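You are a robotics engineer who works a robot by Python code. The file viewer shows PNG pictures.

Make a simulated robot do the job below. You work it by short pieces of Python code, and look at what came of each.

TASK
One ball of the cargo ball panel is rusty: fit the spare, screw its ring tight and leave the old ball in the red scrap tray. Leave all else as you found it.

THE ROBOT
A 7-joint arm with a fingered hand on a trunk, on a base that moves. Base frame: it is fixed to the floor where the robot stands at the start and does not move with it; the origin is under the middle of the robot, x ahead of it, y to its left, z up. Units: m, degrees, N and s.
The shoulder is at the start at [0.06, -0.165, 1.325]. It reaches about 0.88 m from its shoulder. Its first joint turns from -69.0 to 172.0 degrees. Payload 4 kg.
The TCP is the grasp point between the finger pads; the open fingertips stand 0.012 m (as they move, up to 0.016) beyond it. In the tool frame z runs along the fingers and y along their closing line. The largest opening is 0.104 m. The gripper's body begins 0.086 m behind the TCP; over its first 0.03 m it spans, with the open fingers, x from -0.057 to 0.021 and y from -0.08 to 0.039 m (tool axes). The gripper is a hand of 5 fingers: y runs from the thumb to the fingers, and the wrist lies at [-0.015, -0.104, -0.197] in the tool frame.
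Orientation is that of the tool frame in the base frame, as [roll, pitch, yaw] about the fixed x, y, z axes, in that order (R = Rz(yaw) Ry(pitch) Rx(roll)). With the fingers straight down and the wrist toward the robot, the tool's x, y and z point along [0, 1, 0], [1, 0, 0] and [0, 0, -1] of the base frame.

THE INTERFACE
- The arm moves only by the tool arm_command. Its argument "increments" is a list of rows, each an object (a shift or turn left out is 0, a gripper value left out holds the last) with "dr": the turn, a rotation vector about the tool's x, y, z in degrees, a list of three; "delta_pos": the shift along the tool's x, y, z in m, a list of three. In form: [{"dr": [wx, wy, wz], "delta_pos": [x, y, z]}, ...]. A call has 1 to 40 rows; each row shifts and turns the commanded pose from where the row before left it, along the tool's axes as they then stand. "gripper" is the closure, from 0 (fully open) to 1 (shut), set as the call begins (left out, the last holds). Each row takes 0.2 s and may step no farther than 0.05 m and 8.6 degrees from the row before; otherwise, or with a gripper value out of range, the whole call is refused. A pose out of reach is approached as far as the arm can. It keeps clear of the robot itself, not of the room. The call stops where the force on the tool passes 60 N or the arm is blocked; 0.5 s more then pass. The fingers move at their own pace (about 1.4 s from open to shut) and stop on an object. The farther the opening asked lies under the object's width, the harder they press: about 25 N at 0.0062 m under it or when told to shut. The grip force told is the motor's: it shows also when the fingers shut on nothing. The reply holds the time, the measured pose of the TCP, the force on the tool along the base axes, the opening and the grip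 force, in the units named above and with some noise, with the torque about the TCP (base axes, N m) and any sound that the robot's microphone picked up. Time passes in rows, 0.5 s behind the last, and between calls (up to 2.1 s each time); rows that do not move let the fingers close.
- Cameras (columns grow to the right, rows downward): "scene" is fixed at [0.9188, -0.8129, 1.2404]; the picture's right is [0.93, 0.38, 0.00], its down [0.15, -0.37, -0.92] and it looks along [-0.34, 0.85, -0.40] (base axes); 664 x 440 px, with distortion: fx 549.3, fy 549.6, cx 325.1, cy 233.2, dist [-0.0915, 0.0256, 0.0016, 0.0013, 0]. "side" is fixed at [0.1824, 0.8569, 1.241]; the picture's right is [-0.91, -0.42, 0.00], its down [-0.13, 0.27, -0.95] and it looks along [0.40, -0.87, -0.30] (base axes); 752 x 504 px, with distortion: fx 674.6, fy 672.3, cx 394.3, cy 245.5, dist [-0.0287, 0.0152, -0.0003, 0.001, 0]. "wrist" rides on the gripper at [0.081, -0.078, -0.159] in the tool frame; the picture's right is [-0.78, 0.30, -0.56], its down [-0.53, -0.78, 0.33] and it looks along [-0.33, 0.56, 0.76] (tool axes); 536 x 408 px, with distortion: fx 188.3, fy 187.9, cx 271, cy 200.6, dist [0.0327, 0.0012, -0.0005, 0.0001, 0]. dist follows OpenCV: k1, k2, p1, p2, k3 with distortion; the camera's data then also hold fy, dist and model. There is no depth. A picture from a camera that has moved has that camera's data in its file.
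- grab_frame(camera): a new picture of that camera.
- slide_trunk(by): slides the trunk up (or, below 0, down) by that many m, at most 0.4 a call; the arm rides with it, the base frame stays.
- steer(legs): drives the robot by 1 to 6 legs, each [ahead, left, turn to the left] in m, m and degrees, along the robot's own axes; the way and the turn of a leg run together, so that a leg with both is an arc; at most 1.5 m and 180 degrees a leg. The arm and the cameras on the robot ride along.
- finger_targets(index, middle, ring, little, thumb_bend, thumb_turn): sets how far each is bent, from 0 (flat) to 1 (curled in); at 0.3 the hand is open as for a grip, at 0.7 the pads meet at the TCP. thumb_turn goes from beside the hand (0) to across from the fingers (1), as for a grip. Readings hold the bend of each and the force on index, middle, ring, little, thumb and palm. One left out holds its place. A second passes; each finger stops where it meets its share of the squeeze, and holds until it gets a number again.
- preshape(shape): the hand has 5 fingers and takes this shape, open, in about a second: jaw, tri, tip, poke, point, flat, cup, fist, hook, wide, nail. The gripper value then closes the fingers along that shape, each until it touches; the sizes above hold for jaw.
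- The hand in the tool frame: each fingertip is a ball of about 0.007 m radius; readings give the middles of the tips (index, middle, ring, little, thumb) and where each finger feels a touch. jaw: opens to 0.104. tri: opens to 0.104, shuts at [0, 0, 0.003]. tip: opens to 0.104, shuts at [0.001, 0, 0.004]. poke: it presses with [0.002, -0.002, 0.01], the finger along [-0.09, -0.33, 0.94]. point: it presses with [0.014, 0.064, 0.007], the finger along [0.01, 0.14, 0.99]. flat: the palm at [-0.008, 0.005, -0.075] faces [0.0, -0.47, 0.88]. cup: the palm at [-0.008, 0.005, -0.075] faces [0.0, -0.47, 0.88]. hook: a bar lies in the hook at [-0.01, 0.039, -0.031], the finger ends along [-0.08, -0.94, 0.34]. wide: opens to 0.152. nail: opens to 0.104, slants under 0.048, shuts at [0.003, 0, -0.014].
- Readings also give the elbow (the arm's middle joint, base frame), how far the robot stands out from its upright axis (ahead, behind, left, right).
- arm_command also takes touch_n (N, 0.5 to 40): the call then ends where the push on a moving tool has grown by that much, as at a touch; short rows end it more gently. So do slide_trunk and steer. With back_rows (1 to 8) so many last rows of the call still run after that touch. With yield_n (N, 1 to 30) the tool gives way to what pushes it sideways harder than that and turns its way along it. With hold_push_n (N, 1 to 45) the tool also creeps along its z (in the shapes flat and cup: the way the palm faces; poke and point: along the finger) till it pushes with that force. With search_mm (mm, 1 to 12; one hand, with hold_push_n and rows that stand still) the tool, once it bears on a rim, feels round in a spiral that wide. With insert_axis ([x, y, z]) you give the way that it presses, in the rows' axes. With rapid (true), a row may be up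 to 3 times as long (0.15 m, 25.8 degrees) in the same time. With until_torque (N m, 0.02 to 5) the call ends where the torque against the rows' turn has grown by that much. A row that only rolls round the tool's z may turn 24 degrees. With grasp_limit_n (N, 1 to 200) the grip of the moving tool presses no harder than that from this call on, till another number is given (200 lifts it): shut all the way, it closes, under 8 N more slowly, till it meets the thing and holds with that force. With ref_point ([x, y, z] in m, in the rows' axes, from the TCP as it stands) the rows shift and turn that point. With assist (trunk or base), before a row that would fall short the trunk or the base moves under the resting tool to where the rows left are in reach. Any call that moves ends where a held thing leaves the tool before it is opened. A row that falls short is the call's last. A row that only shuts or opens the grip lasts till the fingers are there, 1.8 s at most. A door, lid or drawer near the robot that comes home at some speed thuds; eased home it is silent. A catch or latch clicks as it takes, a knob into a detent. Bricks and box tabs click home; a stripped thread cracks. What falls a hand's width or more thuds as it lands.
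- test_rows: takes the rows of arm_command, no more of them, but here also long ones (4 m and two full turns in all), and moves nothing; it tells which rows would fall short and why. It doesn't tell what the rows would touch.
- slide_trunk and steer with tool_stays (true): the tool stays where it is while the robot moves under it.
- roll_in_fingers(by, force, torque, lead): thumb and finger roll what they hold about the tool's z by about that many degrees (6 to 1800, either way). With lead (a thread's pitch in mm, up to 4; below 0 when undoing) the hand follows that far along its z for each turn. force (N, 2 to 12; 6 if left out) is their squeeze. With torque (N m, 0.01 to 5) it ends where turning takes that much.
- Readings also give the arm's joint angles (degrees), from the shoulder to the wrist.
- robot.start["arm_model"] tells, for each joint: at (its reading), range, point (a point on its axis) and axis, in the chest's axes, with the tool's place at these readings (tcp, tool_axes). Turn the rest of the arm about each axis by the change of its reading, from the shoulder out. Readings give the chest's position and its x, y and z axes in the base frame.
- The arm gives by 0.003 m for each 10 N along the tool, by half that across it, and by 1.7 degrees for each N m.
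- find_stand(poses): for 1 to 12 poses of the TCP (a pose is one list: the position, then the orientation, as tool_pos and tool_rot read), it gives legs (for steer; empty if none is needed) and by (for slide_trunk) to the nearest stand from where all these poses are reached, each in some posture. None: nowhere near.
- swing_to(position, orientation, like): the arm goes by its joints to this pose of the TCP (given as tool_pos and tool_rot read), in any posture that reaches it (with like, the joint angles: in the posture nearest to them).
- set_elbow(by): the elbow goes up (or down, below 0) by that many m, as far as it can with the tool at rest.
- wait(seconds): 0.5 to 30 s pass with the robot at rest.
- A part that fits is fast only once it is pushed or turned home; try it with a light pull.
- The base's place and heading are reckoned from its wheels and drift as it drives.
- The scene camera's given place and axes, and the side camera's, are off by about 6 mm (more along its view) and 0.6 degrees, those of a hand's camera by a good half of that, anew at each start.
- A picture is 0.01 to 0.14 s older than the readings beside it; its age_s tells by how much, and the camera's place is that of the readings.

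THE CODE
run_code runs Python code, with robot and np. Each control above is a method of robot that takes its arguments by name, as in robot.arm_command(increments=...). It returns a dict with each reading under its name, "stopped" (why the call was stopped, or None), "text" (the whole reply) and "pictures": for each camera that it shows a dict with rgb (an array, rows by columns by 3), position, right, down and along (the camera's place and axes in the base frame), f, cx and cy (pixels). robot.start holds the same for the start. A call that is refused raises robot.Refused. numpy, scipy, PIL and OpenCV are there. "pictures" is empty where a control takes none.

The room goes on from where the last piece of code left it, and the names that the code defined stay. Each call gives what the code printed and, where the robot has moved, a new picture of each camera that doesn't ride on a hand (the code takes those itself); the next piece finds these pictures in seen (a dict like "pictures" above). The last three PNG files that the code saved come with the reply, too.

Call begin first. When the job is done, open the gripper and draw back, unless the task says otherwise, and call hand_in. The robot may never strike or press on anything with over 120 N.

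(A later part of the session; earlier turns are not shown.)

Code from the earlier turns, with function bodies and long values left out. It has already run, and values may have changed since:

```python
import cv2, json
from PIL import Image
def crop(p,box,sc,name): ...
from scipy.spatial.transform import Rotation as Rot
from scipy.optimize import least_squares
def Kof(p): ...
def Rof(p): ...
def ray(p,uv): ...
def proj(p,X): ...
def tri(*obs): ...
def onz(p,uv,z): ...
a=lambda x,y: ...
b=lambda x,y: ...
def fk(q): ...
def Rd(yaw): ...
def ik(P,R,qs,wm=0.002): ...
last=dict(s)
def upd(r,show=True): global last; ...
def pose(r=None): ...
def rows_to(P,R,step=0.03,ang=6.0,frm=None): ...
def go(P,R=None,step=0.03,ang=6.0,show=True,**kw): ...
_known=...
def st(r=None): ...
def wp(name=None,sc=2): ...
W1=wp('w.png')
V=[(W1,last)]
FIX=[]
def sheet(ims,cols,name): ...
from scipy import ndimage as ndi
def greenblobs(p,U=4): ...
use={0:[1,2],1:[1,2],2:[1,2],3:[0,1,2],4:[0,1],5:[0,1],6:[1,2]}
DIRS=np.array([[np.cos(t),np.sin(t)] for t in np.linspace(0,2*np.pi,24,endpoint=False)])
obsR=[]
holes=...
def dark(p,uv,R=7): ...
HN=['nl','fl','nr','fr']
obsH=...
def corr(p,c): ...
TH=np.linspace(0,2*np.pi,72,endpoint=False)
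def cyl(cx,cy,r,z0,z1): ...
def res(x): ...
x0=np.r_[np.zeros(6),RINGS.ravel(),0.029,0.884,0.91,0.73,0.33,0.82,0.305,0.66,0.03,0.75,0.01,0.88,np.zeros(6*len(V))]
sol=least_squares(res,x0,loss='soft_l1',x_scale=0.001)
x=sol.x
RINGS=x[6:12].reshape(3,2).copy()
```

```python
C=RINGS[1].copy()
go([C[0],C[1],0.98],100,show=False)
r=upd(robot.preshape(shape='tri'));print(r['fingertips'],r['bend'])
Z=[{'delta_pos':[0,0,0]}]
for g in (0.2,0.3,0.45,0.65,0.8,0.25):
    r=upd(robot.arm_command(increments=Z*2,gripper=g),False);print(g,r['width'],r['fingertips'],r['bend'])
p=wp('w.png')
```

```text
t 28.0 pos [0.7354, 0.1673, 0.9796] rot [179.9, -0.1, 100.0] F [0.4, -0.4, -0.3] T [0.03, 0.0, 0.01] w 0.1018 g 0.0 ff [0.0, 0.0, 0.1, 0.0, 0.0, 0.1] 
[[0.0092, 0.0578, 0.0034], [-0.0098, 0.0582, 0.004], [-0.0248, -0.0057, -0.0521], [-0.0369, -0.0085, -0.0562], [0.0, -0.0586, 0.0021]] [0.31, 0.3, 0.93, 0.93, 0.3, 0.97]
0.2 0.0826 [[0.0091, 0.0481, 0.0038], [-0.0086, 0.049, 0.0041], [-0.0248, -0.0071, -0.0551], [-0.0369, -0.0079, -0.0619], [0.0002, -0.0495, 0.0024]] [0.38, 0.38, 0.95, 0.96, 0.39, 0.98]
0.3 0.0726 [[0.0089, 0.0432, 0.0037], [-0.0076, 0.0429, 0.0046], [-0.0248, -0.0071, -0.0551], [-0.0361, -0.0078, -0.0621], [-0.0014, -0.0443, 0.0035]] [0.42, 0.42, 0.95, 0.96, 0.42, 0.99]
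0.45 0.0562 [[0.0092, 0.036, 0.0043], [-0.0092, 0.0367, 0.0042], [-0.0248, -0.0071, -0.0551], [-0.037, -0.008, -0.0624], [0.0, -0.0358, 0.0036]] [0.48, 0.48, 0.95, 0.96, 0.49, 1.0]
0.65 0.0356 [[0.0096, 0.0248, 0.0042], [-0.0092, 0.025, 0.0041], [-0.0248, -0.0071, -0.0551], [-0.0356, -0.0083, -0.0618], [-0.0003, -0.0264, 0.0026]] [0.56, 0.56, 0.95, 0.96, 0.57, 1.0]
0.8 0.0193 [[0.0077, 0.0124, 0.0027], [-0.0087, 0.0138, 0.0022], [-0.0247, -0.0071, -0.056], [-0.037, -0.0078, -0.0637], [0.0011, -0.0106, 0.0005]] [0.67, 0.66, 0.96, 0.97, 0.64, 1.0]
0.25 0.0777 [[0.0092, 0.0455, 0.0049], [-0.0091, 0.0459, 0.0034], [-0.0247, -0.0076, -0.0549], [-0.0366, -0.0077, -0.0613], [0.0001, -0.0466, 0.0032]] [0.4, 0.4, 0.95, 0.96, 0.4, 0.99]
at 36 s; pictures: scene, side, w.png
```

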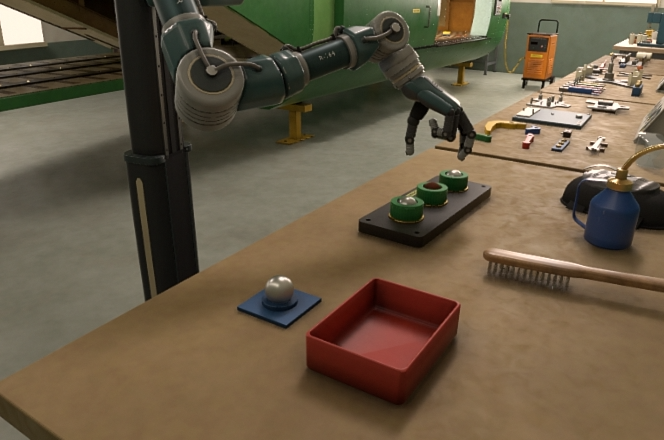

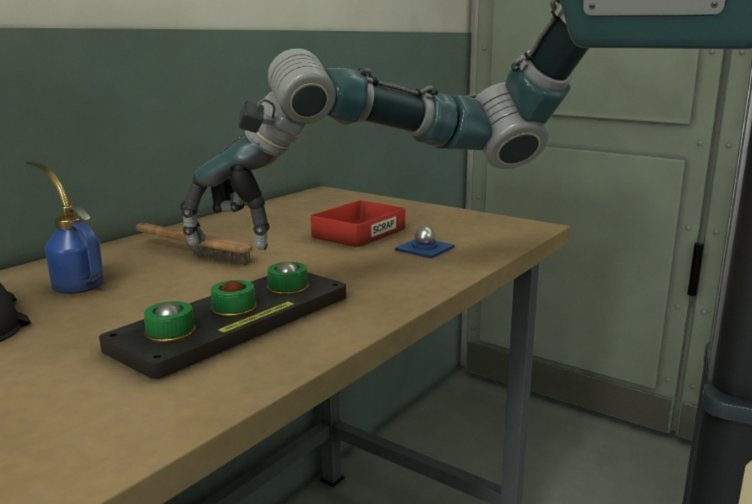

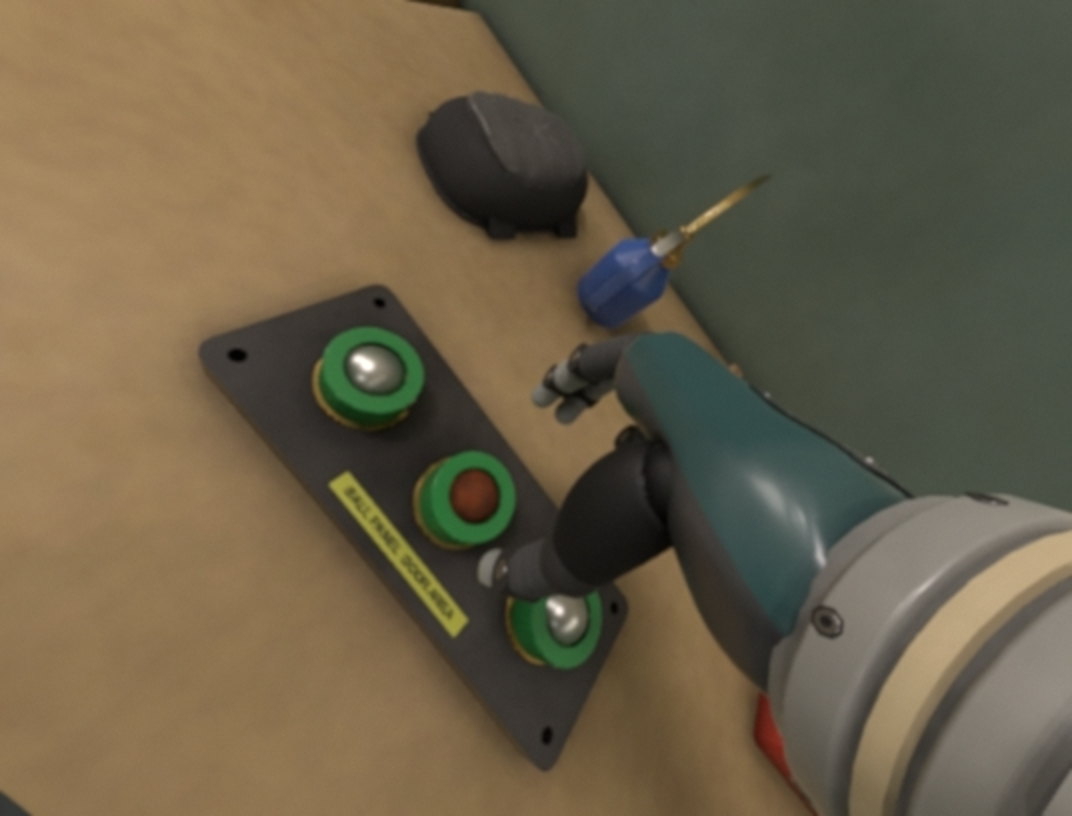

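```python
def settle(P,R,tol=0.0007,n=3,**kw):
    if np.isscalar(R): R=Rd(R)
    for i in range(n):
        upd(robot.arm_command(increments=Z),False)
        p,r=pose()
        if np.linalg.norm(p-P)<tol and np.degrees(Rot.from_matrix(r.T@R).magnitude())<0.35: break
        go(P,R,show=False,**kw)
    st()
go([*C,0.935],77,show=False);settle([*C,0.935],77)
p=wp('w.png')
r=upd(robot.arm_command(increments=[{'delta_pos':[0,0,0.01]}]*3,touch_n=3))
r=upd(robot.arm_command(increments=[{'delta_pos':[0,0,0.002]}]*10,touch_n=2.5))
print(r['text'])
p=wp('w2.png')
```

```text
t 39.3 pos [0.7334, 0.1673, 0.9363] rot [179.7, -0.4, 77.0] F [0.0, 0.9, -0.5] T [0.03, -0.01, -0.02] w 0.0777 g 0.1 ff [0.1, 0.0, 0.0, 0.0, 0.1, 0.0] 
    >> joints allow a turn about the tool's z of: [70.0, -220.0]
t 41.0 pos [0.7327, 0.1683, 0.9054] rot [179.8, -0.4, 77.0] F [0.9, 0.1, -0.1] T [0.0, 0.03, -0.01] w 0.0777 g 0.1 ff [0.0, 0.0, 0.0, 0.1, 0.1, 0.0] 
    >> joints allow a turn about the tool's z of: [140.0, -200.0]
t 43.2 pos [0.7328, 0.1685, 0.8935] rot [179.7, -0.4, 77.0] F [0.2, 0.2, 0.1] T [-0.01, -0.07, -0.01] w 0.0781 g 0.1 ff [0.1, 0.1, 0.1, 0.1, 0.0, 0.1] STOP stopped in row 8: the force on the tool changed by as much as was asked; the commanded pose now lies on the row's line, as far along as the tool got
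    >> joints allow a turn about the tool's z of: [130.0, -180.0]
    >> stopped in row 8: the force on the tool changed by as much as was asked; the commanded pose now lies on the row's line, as far along as the tool got
clock: 43.2
tool_pos: [0.7328, 0.1685, 0.8935]
tool_rot: [179.7, -0.4, 77.0]
force: [0.2, 0.2, 0.1]
ft_torque: [-0.01, -0.07, -0.01]
width: 0.0781
grip_force: 0.1
shape: tri
bend: [0.4, 0.4, 0.95, 0.96, 0.4, 0.99]
finger forces: [0.1, 0.1, 0.1, 0.1, 0.0, 0.1]
fingertips: [[0.0092, 0.0455, 0.0049], [-0.0098, 0.0471, 0.0041], [-0.0247, -0.0076, -0.0549], [-0.0366, -0.0077, -0.0613], [0.0001, -0.0466, 0.0032]]
joint angles: [26.1, 14.8, -53.4, 90.5, -4.3, -78.6, 66.5]
elbow: [0.4183, -0.0639, 1.0811]
joints allow a turn about the tool's z of: [130.0, -180.0]
trunk travel left (down, up): [-0.869, 0.041]
robot x, y, heading: [0.1934, 0.1686, 0.0]
stands out: [0.604, 0.24, 0.24, 0.313]
chest position: [0.2017, 0.1687, 1.3742]
chest axes: [[1.0, 0.0008, -0.0021], [-0.0008, 1.0, 0.0014], [0.0021, -0.0014, 1.0]]
stopped in row 8: the force on the tool changed by as much as was asked; the commanded pose now lies on the row's line, as far along as the tool got
at 43 s; pictures: scene, side, w.png, w2.png
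```

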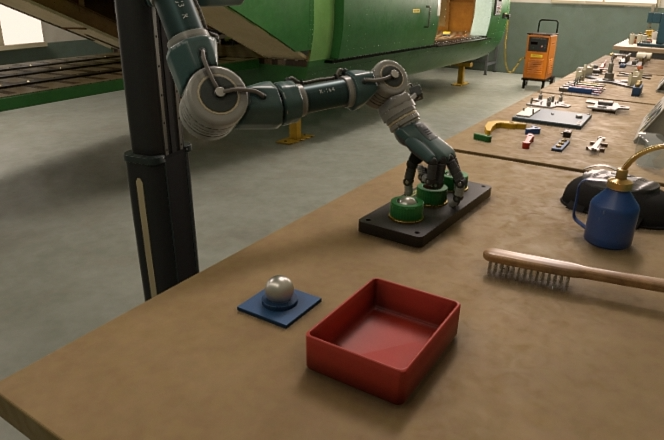

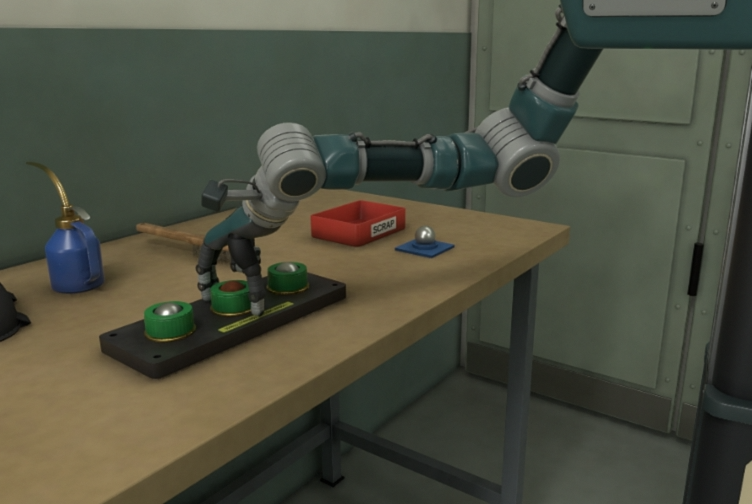

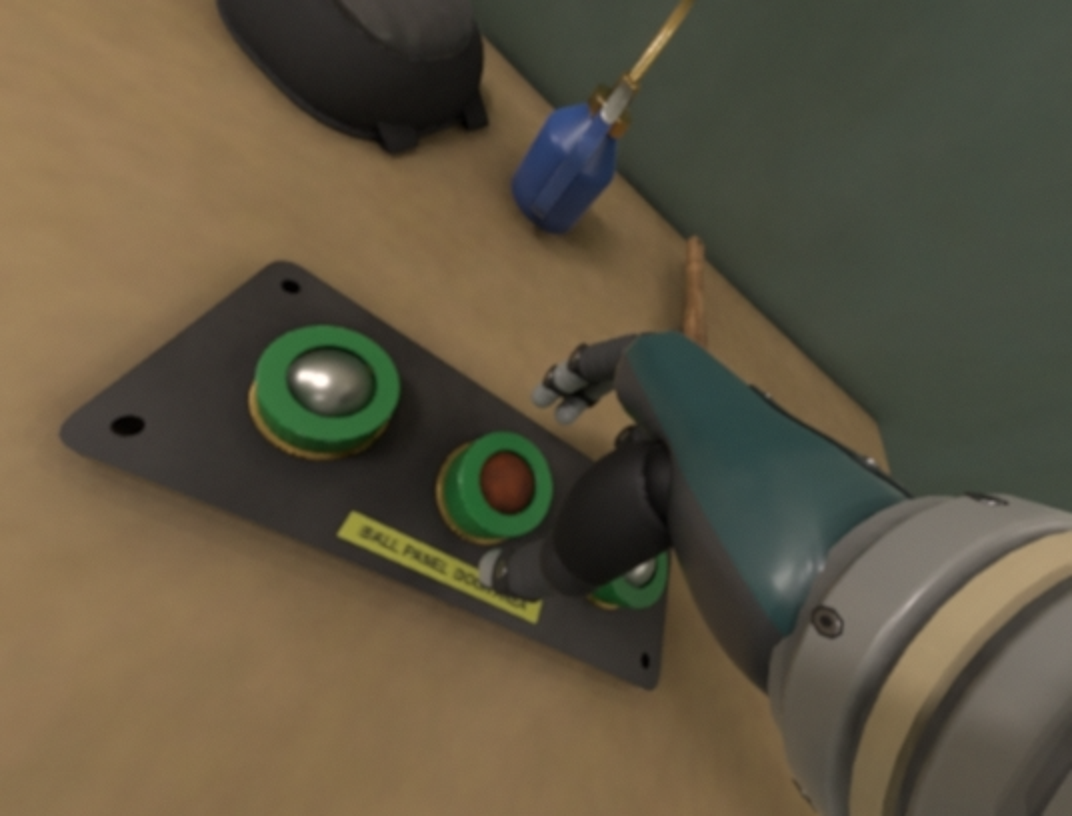

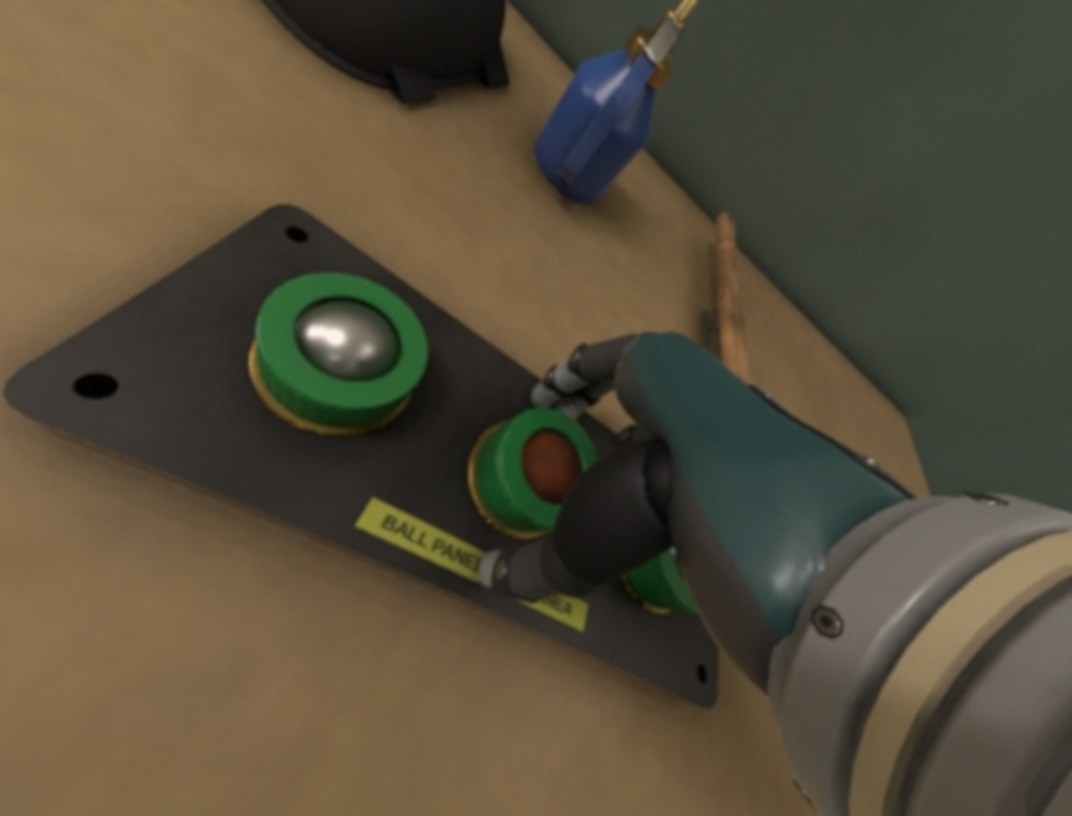

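```python
go([*C,0.902],60,step=0.004,show=False);settle([*C,0.902],60)
r=upd(robot.arm_command(increments=Z*4,gripper=1,grasp_limit_n=8))
def tips(r=None):
    r=r or last
    p,R=pose(r);T=np.array(r['fingertips']);return p+T@R.T
print(r['fingertips']);print(tips()[[0,1,4]])
r=upd(robot.arm_command(increments=Z*4))
print(r['text'])
p=wp('w.png')
```

```text
t 47.0 pos [0.7317, 0.1683, 0.9019] rot [-179.9, -0.5, 59.9] F [0.1, -0.7, 0.2] T [0.03, 0.01, 0.0] w 0.0776 g 0.0 ff [0.0, 0.0, 0.0, 0.1, 0.0, 0.0] 
    >> joints allow a turn about the tool's z of: [120.0, -210.0]
t 49.3 pos [0.7319, 0.1684, 0.902] rot [-180.0, -0.6, 59.9] F [0.9, -0.6, -0.2] T [0.0, 0.01, -0.01] w 0.0492 g 7.8 ff [4.4, 4.0, 0.1, 0.1, 7.4, 0.0] 
    >> mean force: [0.52, -0.29, 0.0]
    >> touch: [[0.0084, 0.0273, 0.0041], [-0.0067, 0.0268, 0.0043], -, -, [0.0011, -0.0277, 0.0033]]
    >> joints allow a turn about the tool's z of: [120.0, -210.0]
[[0.0086, 0.0317, 0.0048], [-0.0089, 0.0319, 0.0046], [-0.0244, -0.0067, -0.0619], [-0.0364, -0.0082, -0.0684], [-0.0001, -0.0327, 0.0034]]
[[0.7637 0.16   0.8973]
 [0.7551 0.1447 0.8973]
 [0.7036 0.1847 0.8986]]
t 50.2 pos [0.7319, 0.1684, 0.902] rot [-180.0, -0.6, 59.9] F [1.8, -0.8, 1.2] T [0.02, 0.03, 0.03] w 0.0492 g 7.7 ff [4.3, 4.2, 0.0, 0.0, 7.3, 0.0] 
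    >> mean force: [1.02, -0.75, -0.2]
    >> touch: [[0.009, 0.0267, 0.0035], [-0.0056, 0.0267, 0.0046], -, -, [0.0016, -0.0285, 0.003]]
    >> joints allow a turn about the tool's z of: [120.0, -210.0]
clock: 50.2
tool_pos: [0.7319, 0.1684, 0.902]
tool_rot: [-180.0, -0.6, 59.9]
force: [1.8, -0.8, 1.2]
mean force: [1.02, -0.75, -0.2]
ft_torque: [0.02, 0.03, 0.03]
width: 0.0492
grip_force: 7.7
shape: tri
bend: [0.51, 0.51, 1.0, 1.0, 0.51, 1.0]
finger forces: [4.3, 4.2, 0.0, 0.0, 7.3, 0.0]
fingertips: [[0.0086, 0.0317, 0.0048], [-0.0089, 0.0319, 0.0046], [-0.0253, -0.0057, -0.0646], [-0.0364, -0.0054, -0.0698], [-0.0001, -0.0327, 0.0034]]
touch: [[0.009, 0.0267, 0.0035], [-0.0056, 0.0267, 0.0046], -, -, [0.0016, -0.0285, 0.003]]
joint angles: [25.6, 8.4, -50.1, 87.4, -11.5, -89.5, 77.2]
elbow: [0.4147, -0.0277, 1.0738]
joints allow a turn about the tool's z of: [120.0, -210.0]
trunk travel left (down, up): [-0.869, 0.041]
robot x, y, heading: [0.1934, 0.1686, 0.0]
stands out: [0.59, 0.24, 0.24, 0.274]
chest position: [0.202, 0.1687, 1.3742]
chest axes: [[1.0, 0.0007, -0.0023], [-0.0007, 1.0, 0.0014], [0.0023, -0.0014, 1.0]]
at 50 s; pictures: scene, side, w.png
```

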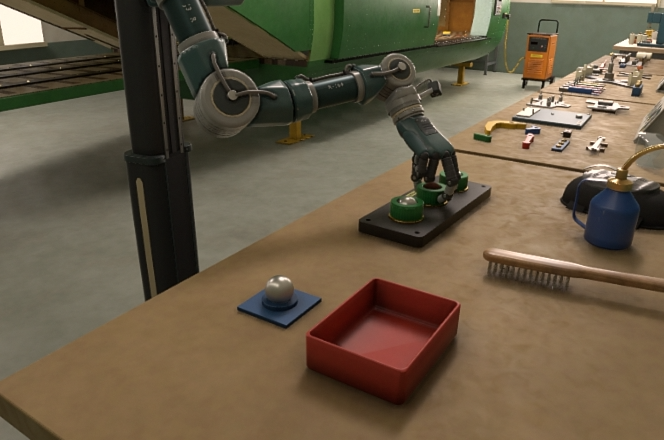

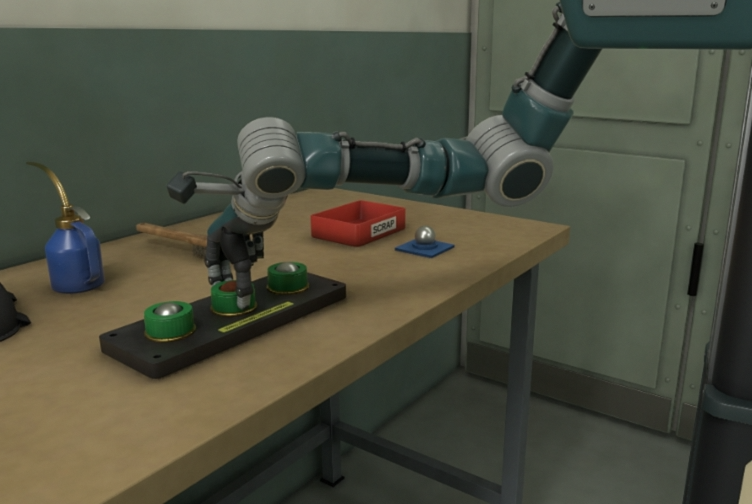

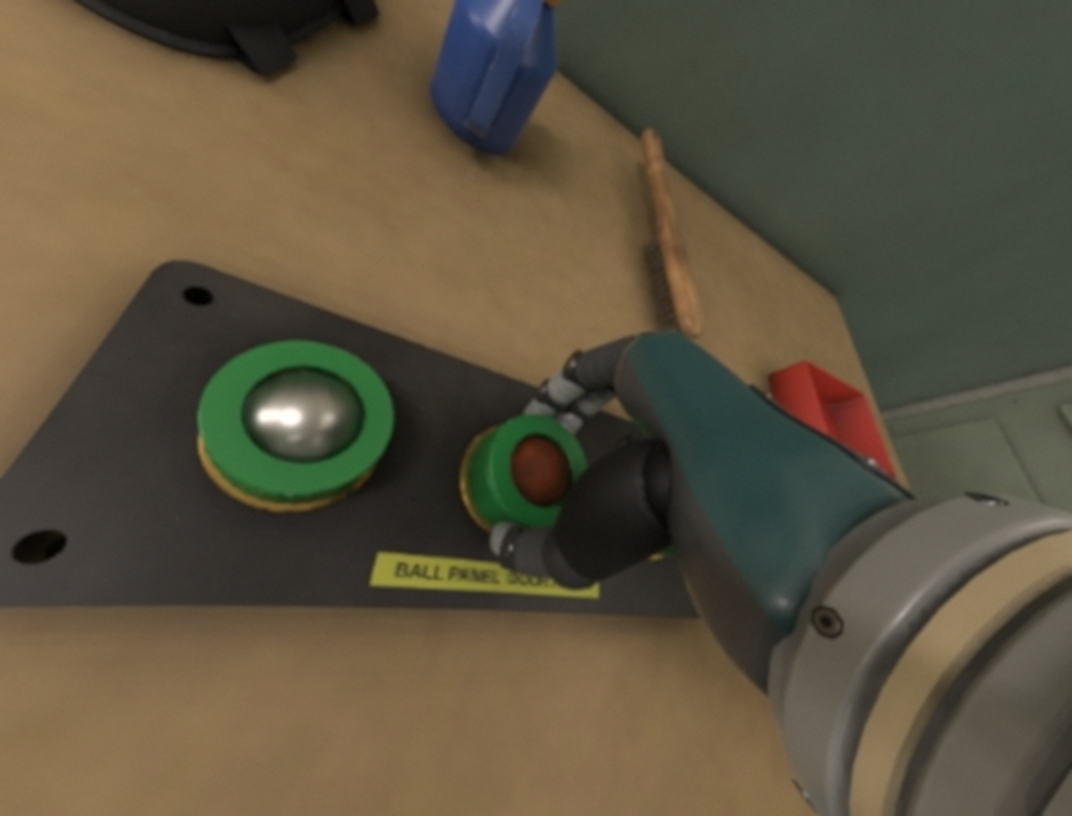

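```python
r=upd(robot.arm_command(increments=Z*4,gripper=1,grasp_limit_n=200))
def sh(r=None):
    r=r or last
    print('pos',r['tool_pos'],'rot',r['tool_rot'],'F',r['force'],'T',r['ft_torque'],'w',r['width'],'ff',[r['finger forces'][i] for i in (0,1,4)],r['stopped'] or '',[l for l in r['text'].split('\n') if l.split(':')[0] not in _known|{'touch','mean force',"joints allow a turn about the tool's z of"} and l!=r['stopped']] or '')
for i in range(6):
    r=upd(robot.arm_command(increments=[{'dr':[0,0,-2]}]*2,until_torque=1.5),False);sh()
print(r['fingertips'])
p=wp('w.png')
```

```text
t 51.1 pos [0.7317, 0.1683, 0.9019] rot [-179.9, -0.6, 59.9] F [-0.2, -2.7, -0.6] T [0.04, 0.02, -0.02] w 0.0442 g 25.3 ff [12.5, 12.3, 0.0, 0.1, 24.1, 0.1] 
    >> mean force: [0.32, -1.19, -0.21]
    >> touch: [[0.0077, 0.0264, 0.0043], [-0.0074, 0.0273, 0.0039], -, -, [0.0013, -0.027, 0.0033]]
    >> joints allow a turn about the tool's z of: [120.0, -210.0]
pos [0.7315, 0.1669, 0.9034] rot [179.9, -0.1, 63.4] F [-1.7, -2.7, 1.4] T [0.03, 0.11, -0.21] w 0.0441 ff [12.9, 13.2, 24.9]  
pos [0.7316, 0.1667, 0.9034] rot [-179.9, -0.3, 67.2] F [-1.5, -1.2, 1.0] T [0.0, 0.04, -0.38] w 0.0437 ff [13.6, 13.9, 26.1]  
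pos [0.7318, 0.1672, 0.9034] rot [179.8, -0.3, 71.0] F [-1.1, -1.4, 0.8] T [0.05, 0.11, -0.33] w 0.0436 ff [13.1, 13.8, 26.4]  
pos [0.7325, 0.1683, 0.9016] rot [-179.9, -0.3, 75.4] F [-0.2, -2.5, 0.0] T [0.01, 0.01, -0.24] w 0.0433 ff [12.3, 14.4, 26.0]  
pos [0.7329, 0.1688, 0.9033] rot [179.8, -0.7, 79.3] F [0.8, -0.2, 1.1] T [-0.03, -0.01, -0.07] w 0.0431 ff [11.9, 13.6, 24.6]  
pos [0.7333, 0.1674, 0.9019] rot [179.7, -0.2, 83.4] F [2.8, 1.6, 0.9] T [0.02, 0.04, -0.08] w 0.0431 ff [13.3, 11.7, 23.2]  
[[0.0086, 0.0313, 0.004], [-0.0072, 0.0313, 0.0034], [-0.0253, -0.0057, -0.0646], [-0.0376, -0.0049, -0.0691], [0.0009, -0.0326, 0.002]]
at 56 s; pictures: scene, side, w.png
```

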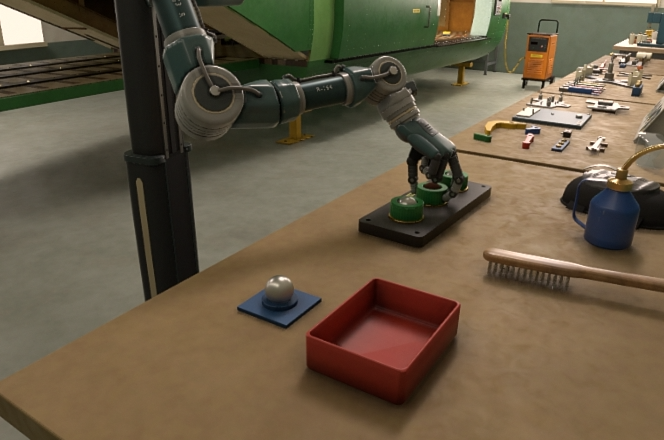

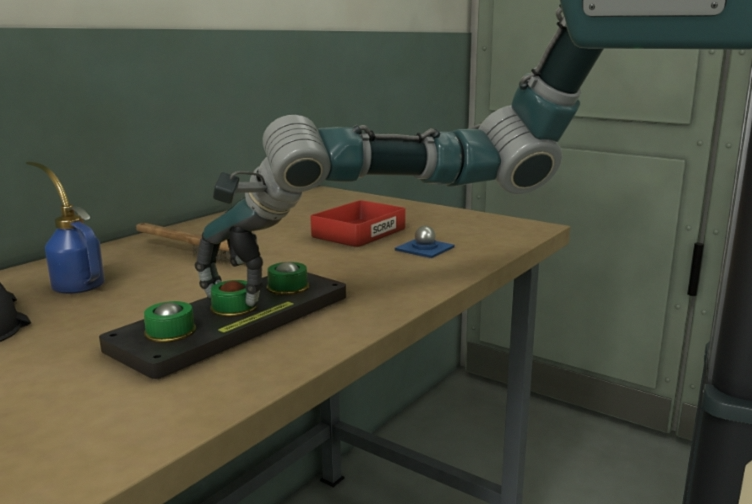

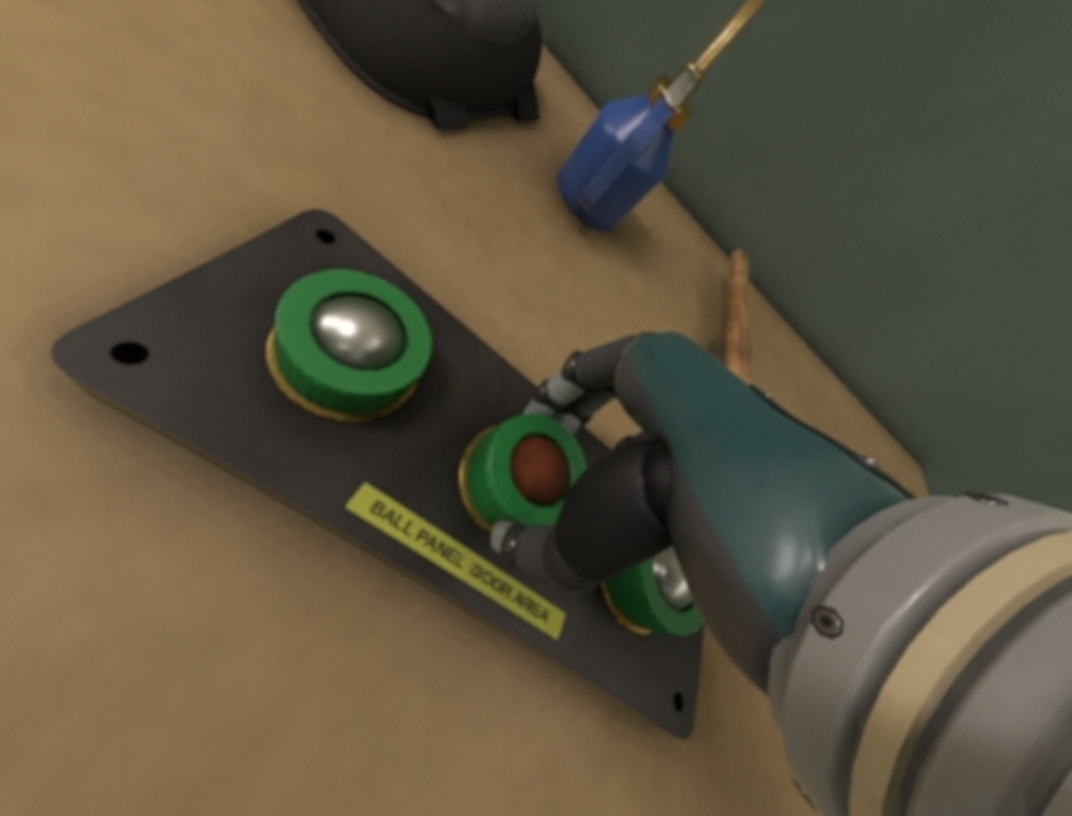

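```python
def yaw(r=None):
    y=(r or last)['tool_rot'][2]
    return y+360 if y<-60 else y
for i in range(4):
    r=upd(robot.arm_command(increments=[{'dr':[0,0,-6],'delta_pos':[0,0,-0.003*6/360]}]*5,until_torque=0.6,grasp_limit_n=18),False);sh()
    if r['stopped']:break
print(r['fingertips'],r['joint angles'])
p=wp('w.png')
```

```text
pos [0.7335, 0.1676, 0.902] rot [179.4, 0.0, 113.7] F [3.6, 1.3, 1.7] T [-0.02, 0.09, -0.07] w 0.0455 ff [10.7, 10.7, 17.3]  
pos [0.7328, 0.1672, 0.9021] rot [179.6, -0.1, 143.8] F [2.4, 2.6, 1.5] T [-0.04, 0.04, 0.01] w 0.0457 ff [10.2, 10.3, 18.0]  
pos [0.7328, 0.1676, 0.9024] rot [179.4, 0.3, 173.9] F [4.6, 2.4, -0.7] T [-0.04, 0.01, -0.06] w 0.0461 ff [10.3, 11.2, 16.9]  
pos [0.7345, 0.169, 0.9024] rot [179.5, 0.4, -156.5] F [3.2, 1.8, -0.2] T [-0.03, -0.03, -0.03] w 0.0461 ff [9.7, 10.6, 18.1]  
[[0.0079, 0.0324, 0.0041], [-0.0089, 0.0309, 0.0038], [-0.0253, -0.0057, -0.0646], [-0.0376, -0.0049, -0.0691], [0.0, -0.0323, 0.0029]] [52.7, 19.5, -69.0, 58.4, 95.1, -71.9, -88.1]
at 61 s; pictures: scene, side, w.png
```

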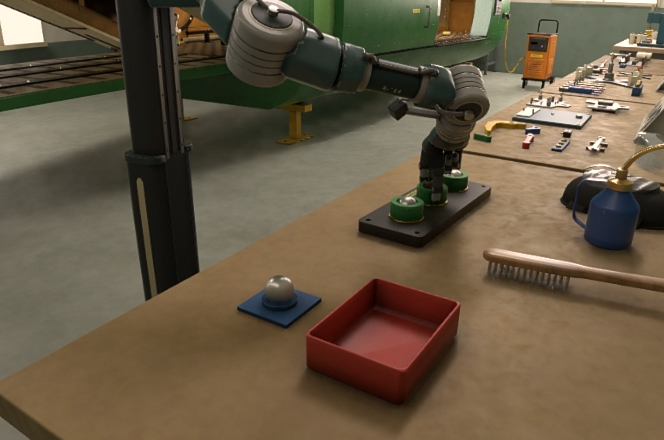

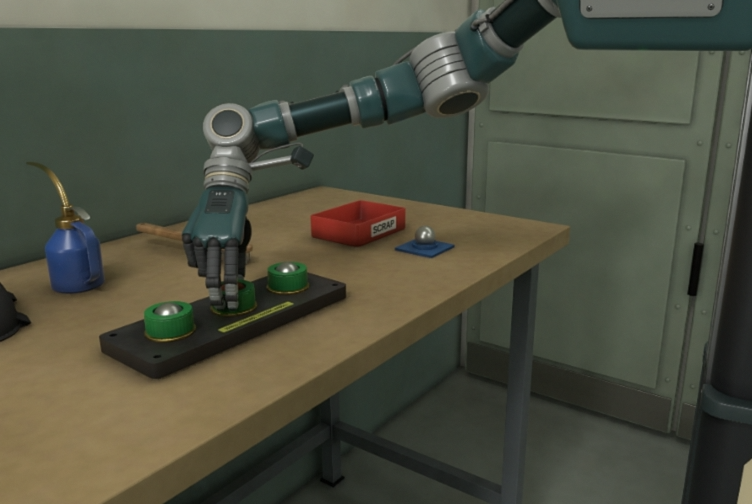

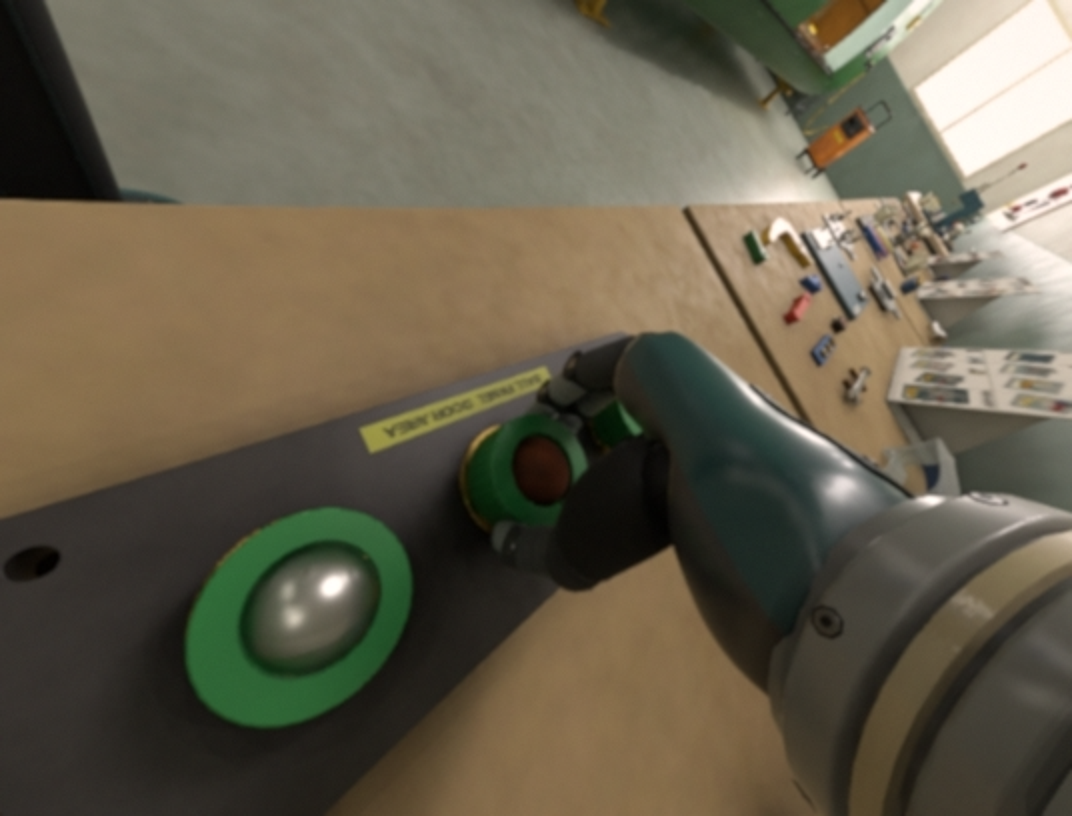

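```python
turned=143.5
def pull(d=0.004,n=4):
    p0,R=pose()
    r=upd(robot.arm_command(increments=[{'delta_pos':[0,0,-d/n]}]*n+Z*2,touch_n=6),False);sh();print(r.get('mean force'),r['fingertips'][0],r['fingertips'][4])
    return r
r=pull()
```

```text
pos [0.7345, 0.169, 0.9027] rot [179.7, 0.5, -155.9] F [2.4, 4.0, 0.4] T [-0.04, 0.0, 0.07] w 0.046 ff [9.6, 9.8, 17.0] stopped in row 5: the force on the tool changed by as much as was asked; the commanded pose now lies on the row's line, as far along as the tool got 
None [0.0079, 0.0324, 0.0041] [0.0, -0.0323, 0.0029]
at 63 s; pictures: scene, side
```

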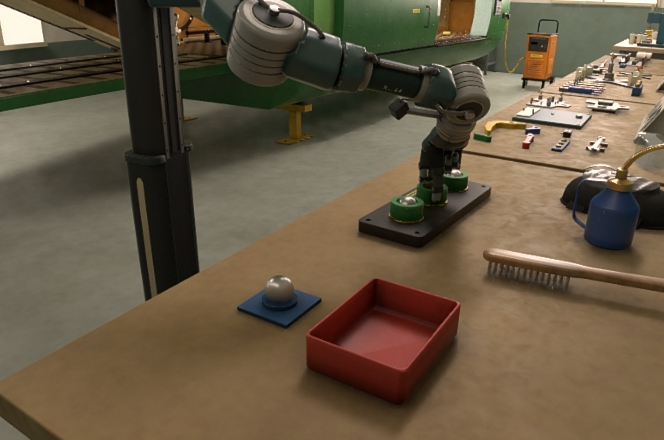

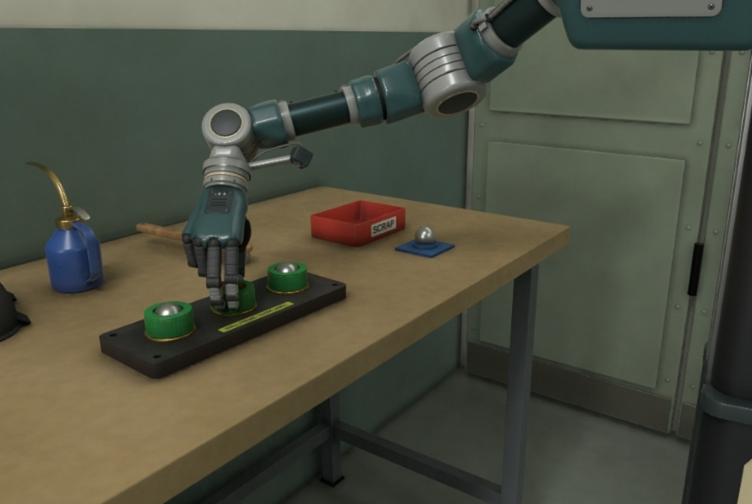

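```python
C=np.array([0.7334,0.1683])
def openg(g=0.27,n=3): return upd(robot.arm_command(increments=Z*n,gripper=g),False)
def closeg(f=18,n=4): return upd(robot.arm_command(increments=Z*n,gripper=1,grasp_limit_n=f),False)
def rewind(y,z):
    # turn with open fingers about the ring's axis
    y0=yaw();n=int(np.ceil(abs(y-y0)/8))
    r=upd(robot.arm_command(increments=[{'dr':[0,0,-(y-y0)/n]}]*n),False);sh()
    settle([*C,z],y)
openg();sh()
rewind(60,0.903)
closeg();sh();print(last['fingertips'])
y0=yaw()
for i in range(4):
    r=upd(robot.arm_command(increments=[{'dr':[0,0,-6],'delta_pos':[0,0,-0.003*6/360]}]*6,until_torque=0.6),False);sh()
    if r['stopped']:break
turned+=yaw()-y0;print(turned)
pull()
p=wp('w.png')
```

```text
pos [0.732, 0.1696, 0.9048] rot [179.8, 0.4, -156.0] F [-0.4, -0.1, 0.8] T [-0.01, 0.03, -0.04] w 0.0758 ff [0.1, 0.0, 0.0]  
pos [0.7329, 0.1688, 0.9053] rot [179.9, -0.7, 59.7] F [0.5, 0.0, 0.0] T [0.02, -0.02, 0.0] w 0.0758 ff [0.0, 0.0, 0.0]  
t 71.9 pos [0.734, 0.1688, 0.9036] rot [179.9, -0.1, 59.9] F [0.4, 0.0, -0.5] T [-0.01, -0.02, -0.01] w 0.0758 g 0.1 ff [0.0, 0.0, 0.0, 0.0, 0.0, 0.0] 
    >> joints allow a turn about the tool's z of: [120.0, -200.0]
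pos [0.734, 0.1691, 0.9034] rot [179.9, -0.2, 60.0] F [0.3, 1.5, 0.7] T [0.02, 0.0, 0.01] w 0.047 ff [7.6, 8.5, 17.1]  
[[0.0097, 0.0309, 0.0039], [-0.0086, 0.0296, 0.0046], [-0.0243, -0.0076, -0.0625], [-0.0344, -0.0066, -0.0664], [0.0, -0.0343, 0.0033]]
pos [0.7332, 0.1685, 0.9047] rot [179.9, -0.1, 95.8] F [0.0, 1.3, -0.1] T [0.0, 0.0, -0.04] w 0.0457 ff [8.1, 8.9, 16.9]  
pos [0.7328, 0.169, 0.9052] rot [179.6, -0.3, 131.8] F [0.8, 3.5, -2.3] T [0.02, 0.02, -0.06] w 0.0454 ff [9.0, 9.9, 16.5]  
pos [0.7323, 0.1684, 0.9047] rot [179.7, 0.1, 168.2] F [-2.7, 3.5, -1.4] T [0.05, 0.04, -0.03] w 0.0454 ff [9.1, 10.2, 17.0]  
pos [0.7321, 0.1682, 0.9048] rot [179.5, 0.1, -155.7] F [-2.5, 2.6, -1.0] T [0.06, 0.02, -0.01] w 0.0455 ff [9.5, 10.1, 17.1]  
287.8
pos [0.733, 0.1698, 0.9055] rot [179.6, 0.2, -155.8] F [-0.3, 2.2, -0.6] T [0.08, 0.04, -0.03] w 0.0455 ff [8.5, 10.2, 16.9] stopped in row 5: the force on the tool changed by as much as was asked; the commanded pose now lies on the row's line, as far along as the tool got 
None [0.0087, 0.0318, 0.0036] [0.0002, -0.0328, 0.0028]
at 82 s; pictures: scene, side, w.png
```

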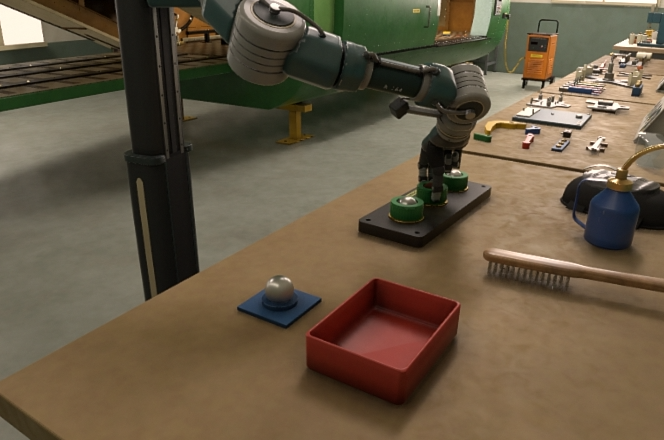

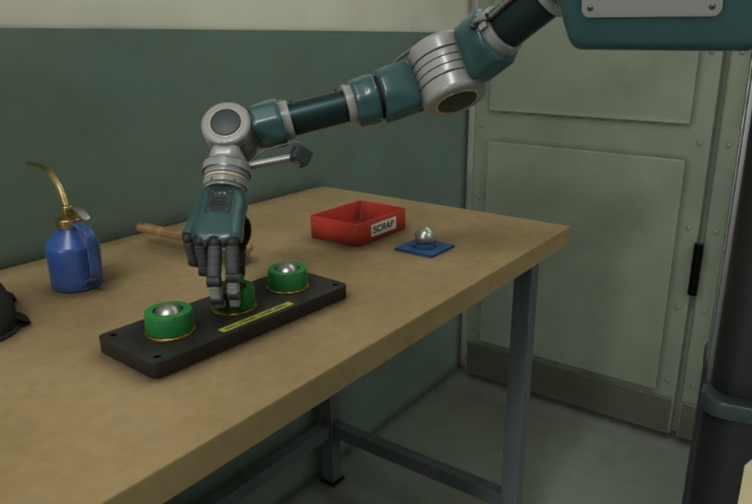

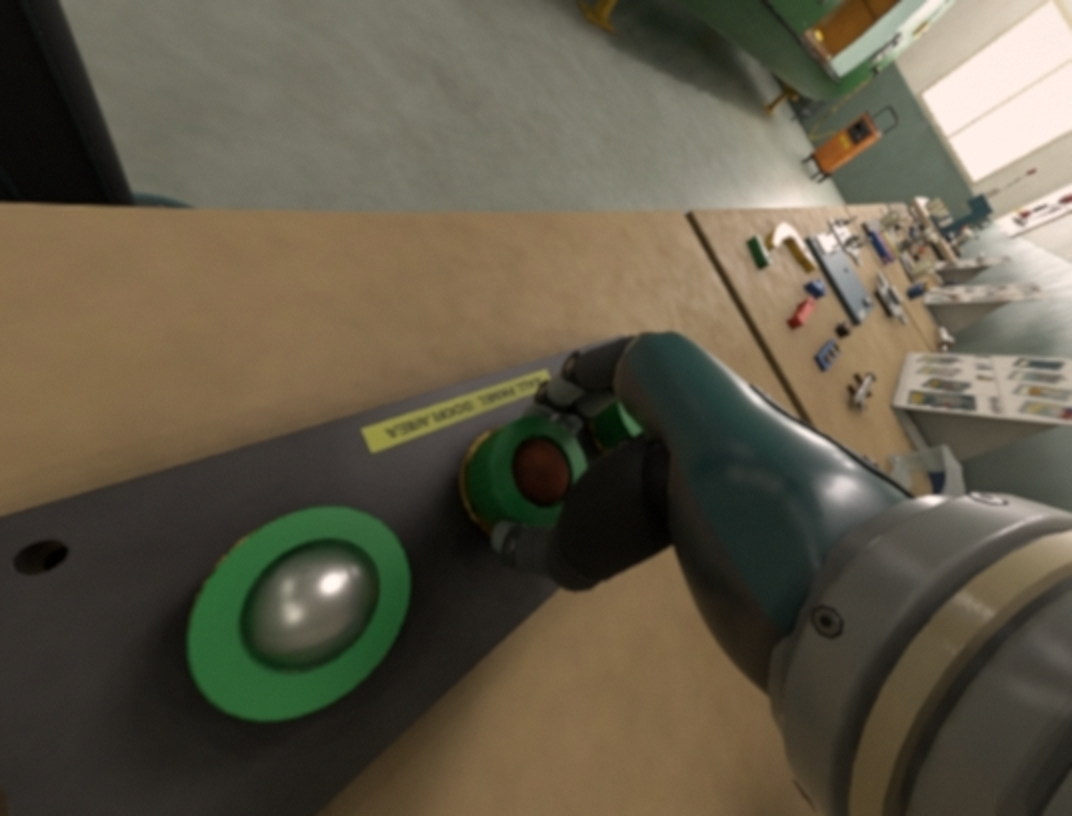

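```python
C=np.array([0.7329,0.1690])
def undo_stroke(z):
    global turned
    openg();sh()
    rewind(60,z)
    closeg();sh();print(last['fingertips'])
    y0=yaw();p=wp('w.png')
    for i in range(2):
        r=upd(robot.arm_command(increments=[{'dr':[0,0,-6],'delta_pos':[0,0,-0.003*6/360]}]*12,until_torque=0.6),False);sh()
        turned+=yaw()-y0;y0=yaw();print('turned',turned)
        if r['stopped']:return 'stop'
        r=pull()
        if not r['stopped']: return 'free?'
print(undo_stroke(0.904))
p=wp('w2.png')
```

```text
pos [0.7329, 0.1696, 0.906] rot [179.8, 0.1, -155.7] F [-1.0, -0.8, 0.3] T [0.0, 0.0, 0.01] w 0.0766 ff [0.0, 0.0, 0.0]  
pos [0.7318, 0.1676, 0.9057] rot [-179.6, -0.4, 60.1] F [0.0, -0.3, 0.2] T [-0.03, -0.02, -0.01] w 0.0766 ff [0.0, 0.1, 0.0]  
t 90.3 pos [0.7328, 0.1698, 0.9042] rot [-179.5, -0.2, 59.9] F [1.2, -0.9, 0.1] T [0.01, 0.01, -0.02] w 0.0766 g 0.1 ff [0.0, 0.0, 0.1, 0.0, 0.0, 0.0] 
    >> joints allow a turn about the tool's z of: [120.0, -200.0]
pos [0.7329, 0.17, 0.9039] rot [-179.5, -0.2, 59.9] F [-0.2, 0.3, 0.3] T [0.01, 0.03, -0.02] w 0.0468 ff [8.5, 8.6, 17.4]  
[[0.0091, 0.0301, 0.0042], [-0.0086, 0.0312, 0.0041], [-0.0236, -0.0071, -0.0622], [-0.0365, -0.0086, -0.0681], [0.0002, -0.0334, 0.003]]
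pos [0.7323, 0.1692, 0.9048] rot [179.7, -0.2, 131.8] F [-2.1, 1.4, -2.1] T [-0.06, 0.03, -0.07] w 0.0457 ff [9.0, 8.9, 17.5]  
turned 359.70000000000005
pos [0.732, 0.1693, 0.905] rot [179.7, -0.3, 131.7] F [-0.5, 1.5, -2.6] T [-0.03, 0.01, -0.07] w 0.0454 ff [9.0, 9.2, 17.3] stopped in row 6: the force on the tool changed by as much as was asked; the commanded pose now lies on the row's line, as far along as the tool got 
[-1.25, 1.82, -8.84] [0.0091, 0.0301, 0.0042] [0.0002, -0.0334, 0.003]
pos [0.7312, 0.169, 0.9049] rot [179.6, -0.1, -156.1] F [-1.9, -1.8, -3.0] T [-0.07, 0.0, -0.08] w 0.0454 ff [8.8, 8.7, 18.6]  
turned 431.80000000000007
pos [0.7307, 0.1686, 0.9049] rot [179.6, -0.1, -156.2] F [-2.0, -0.2, -2.5] T [-0.02, 0.02, -0.09] w 0.0449 ff [8.8, 10.8, 18.5] stopped in row 5: the force on the tool changed by as much as was asked; the commanded pose now lies on the row's line, as far along as the tool got 
None [0.0091, 0.0301, 0.0042] [-0.0005, -0.0326, 0.003]
None
at 101 s; pictures: scene, side, w.png, w2.png
```

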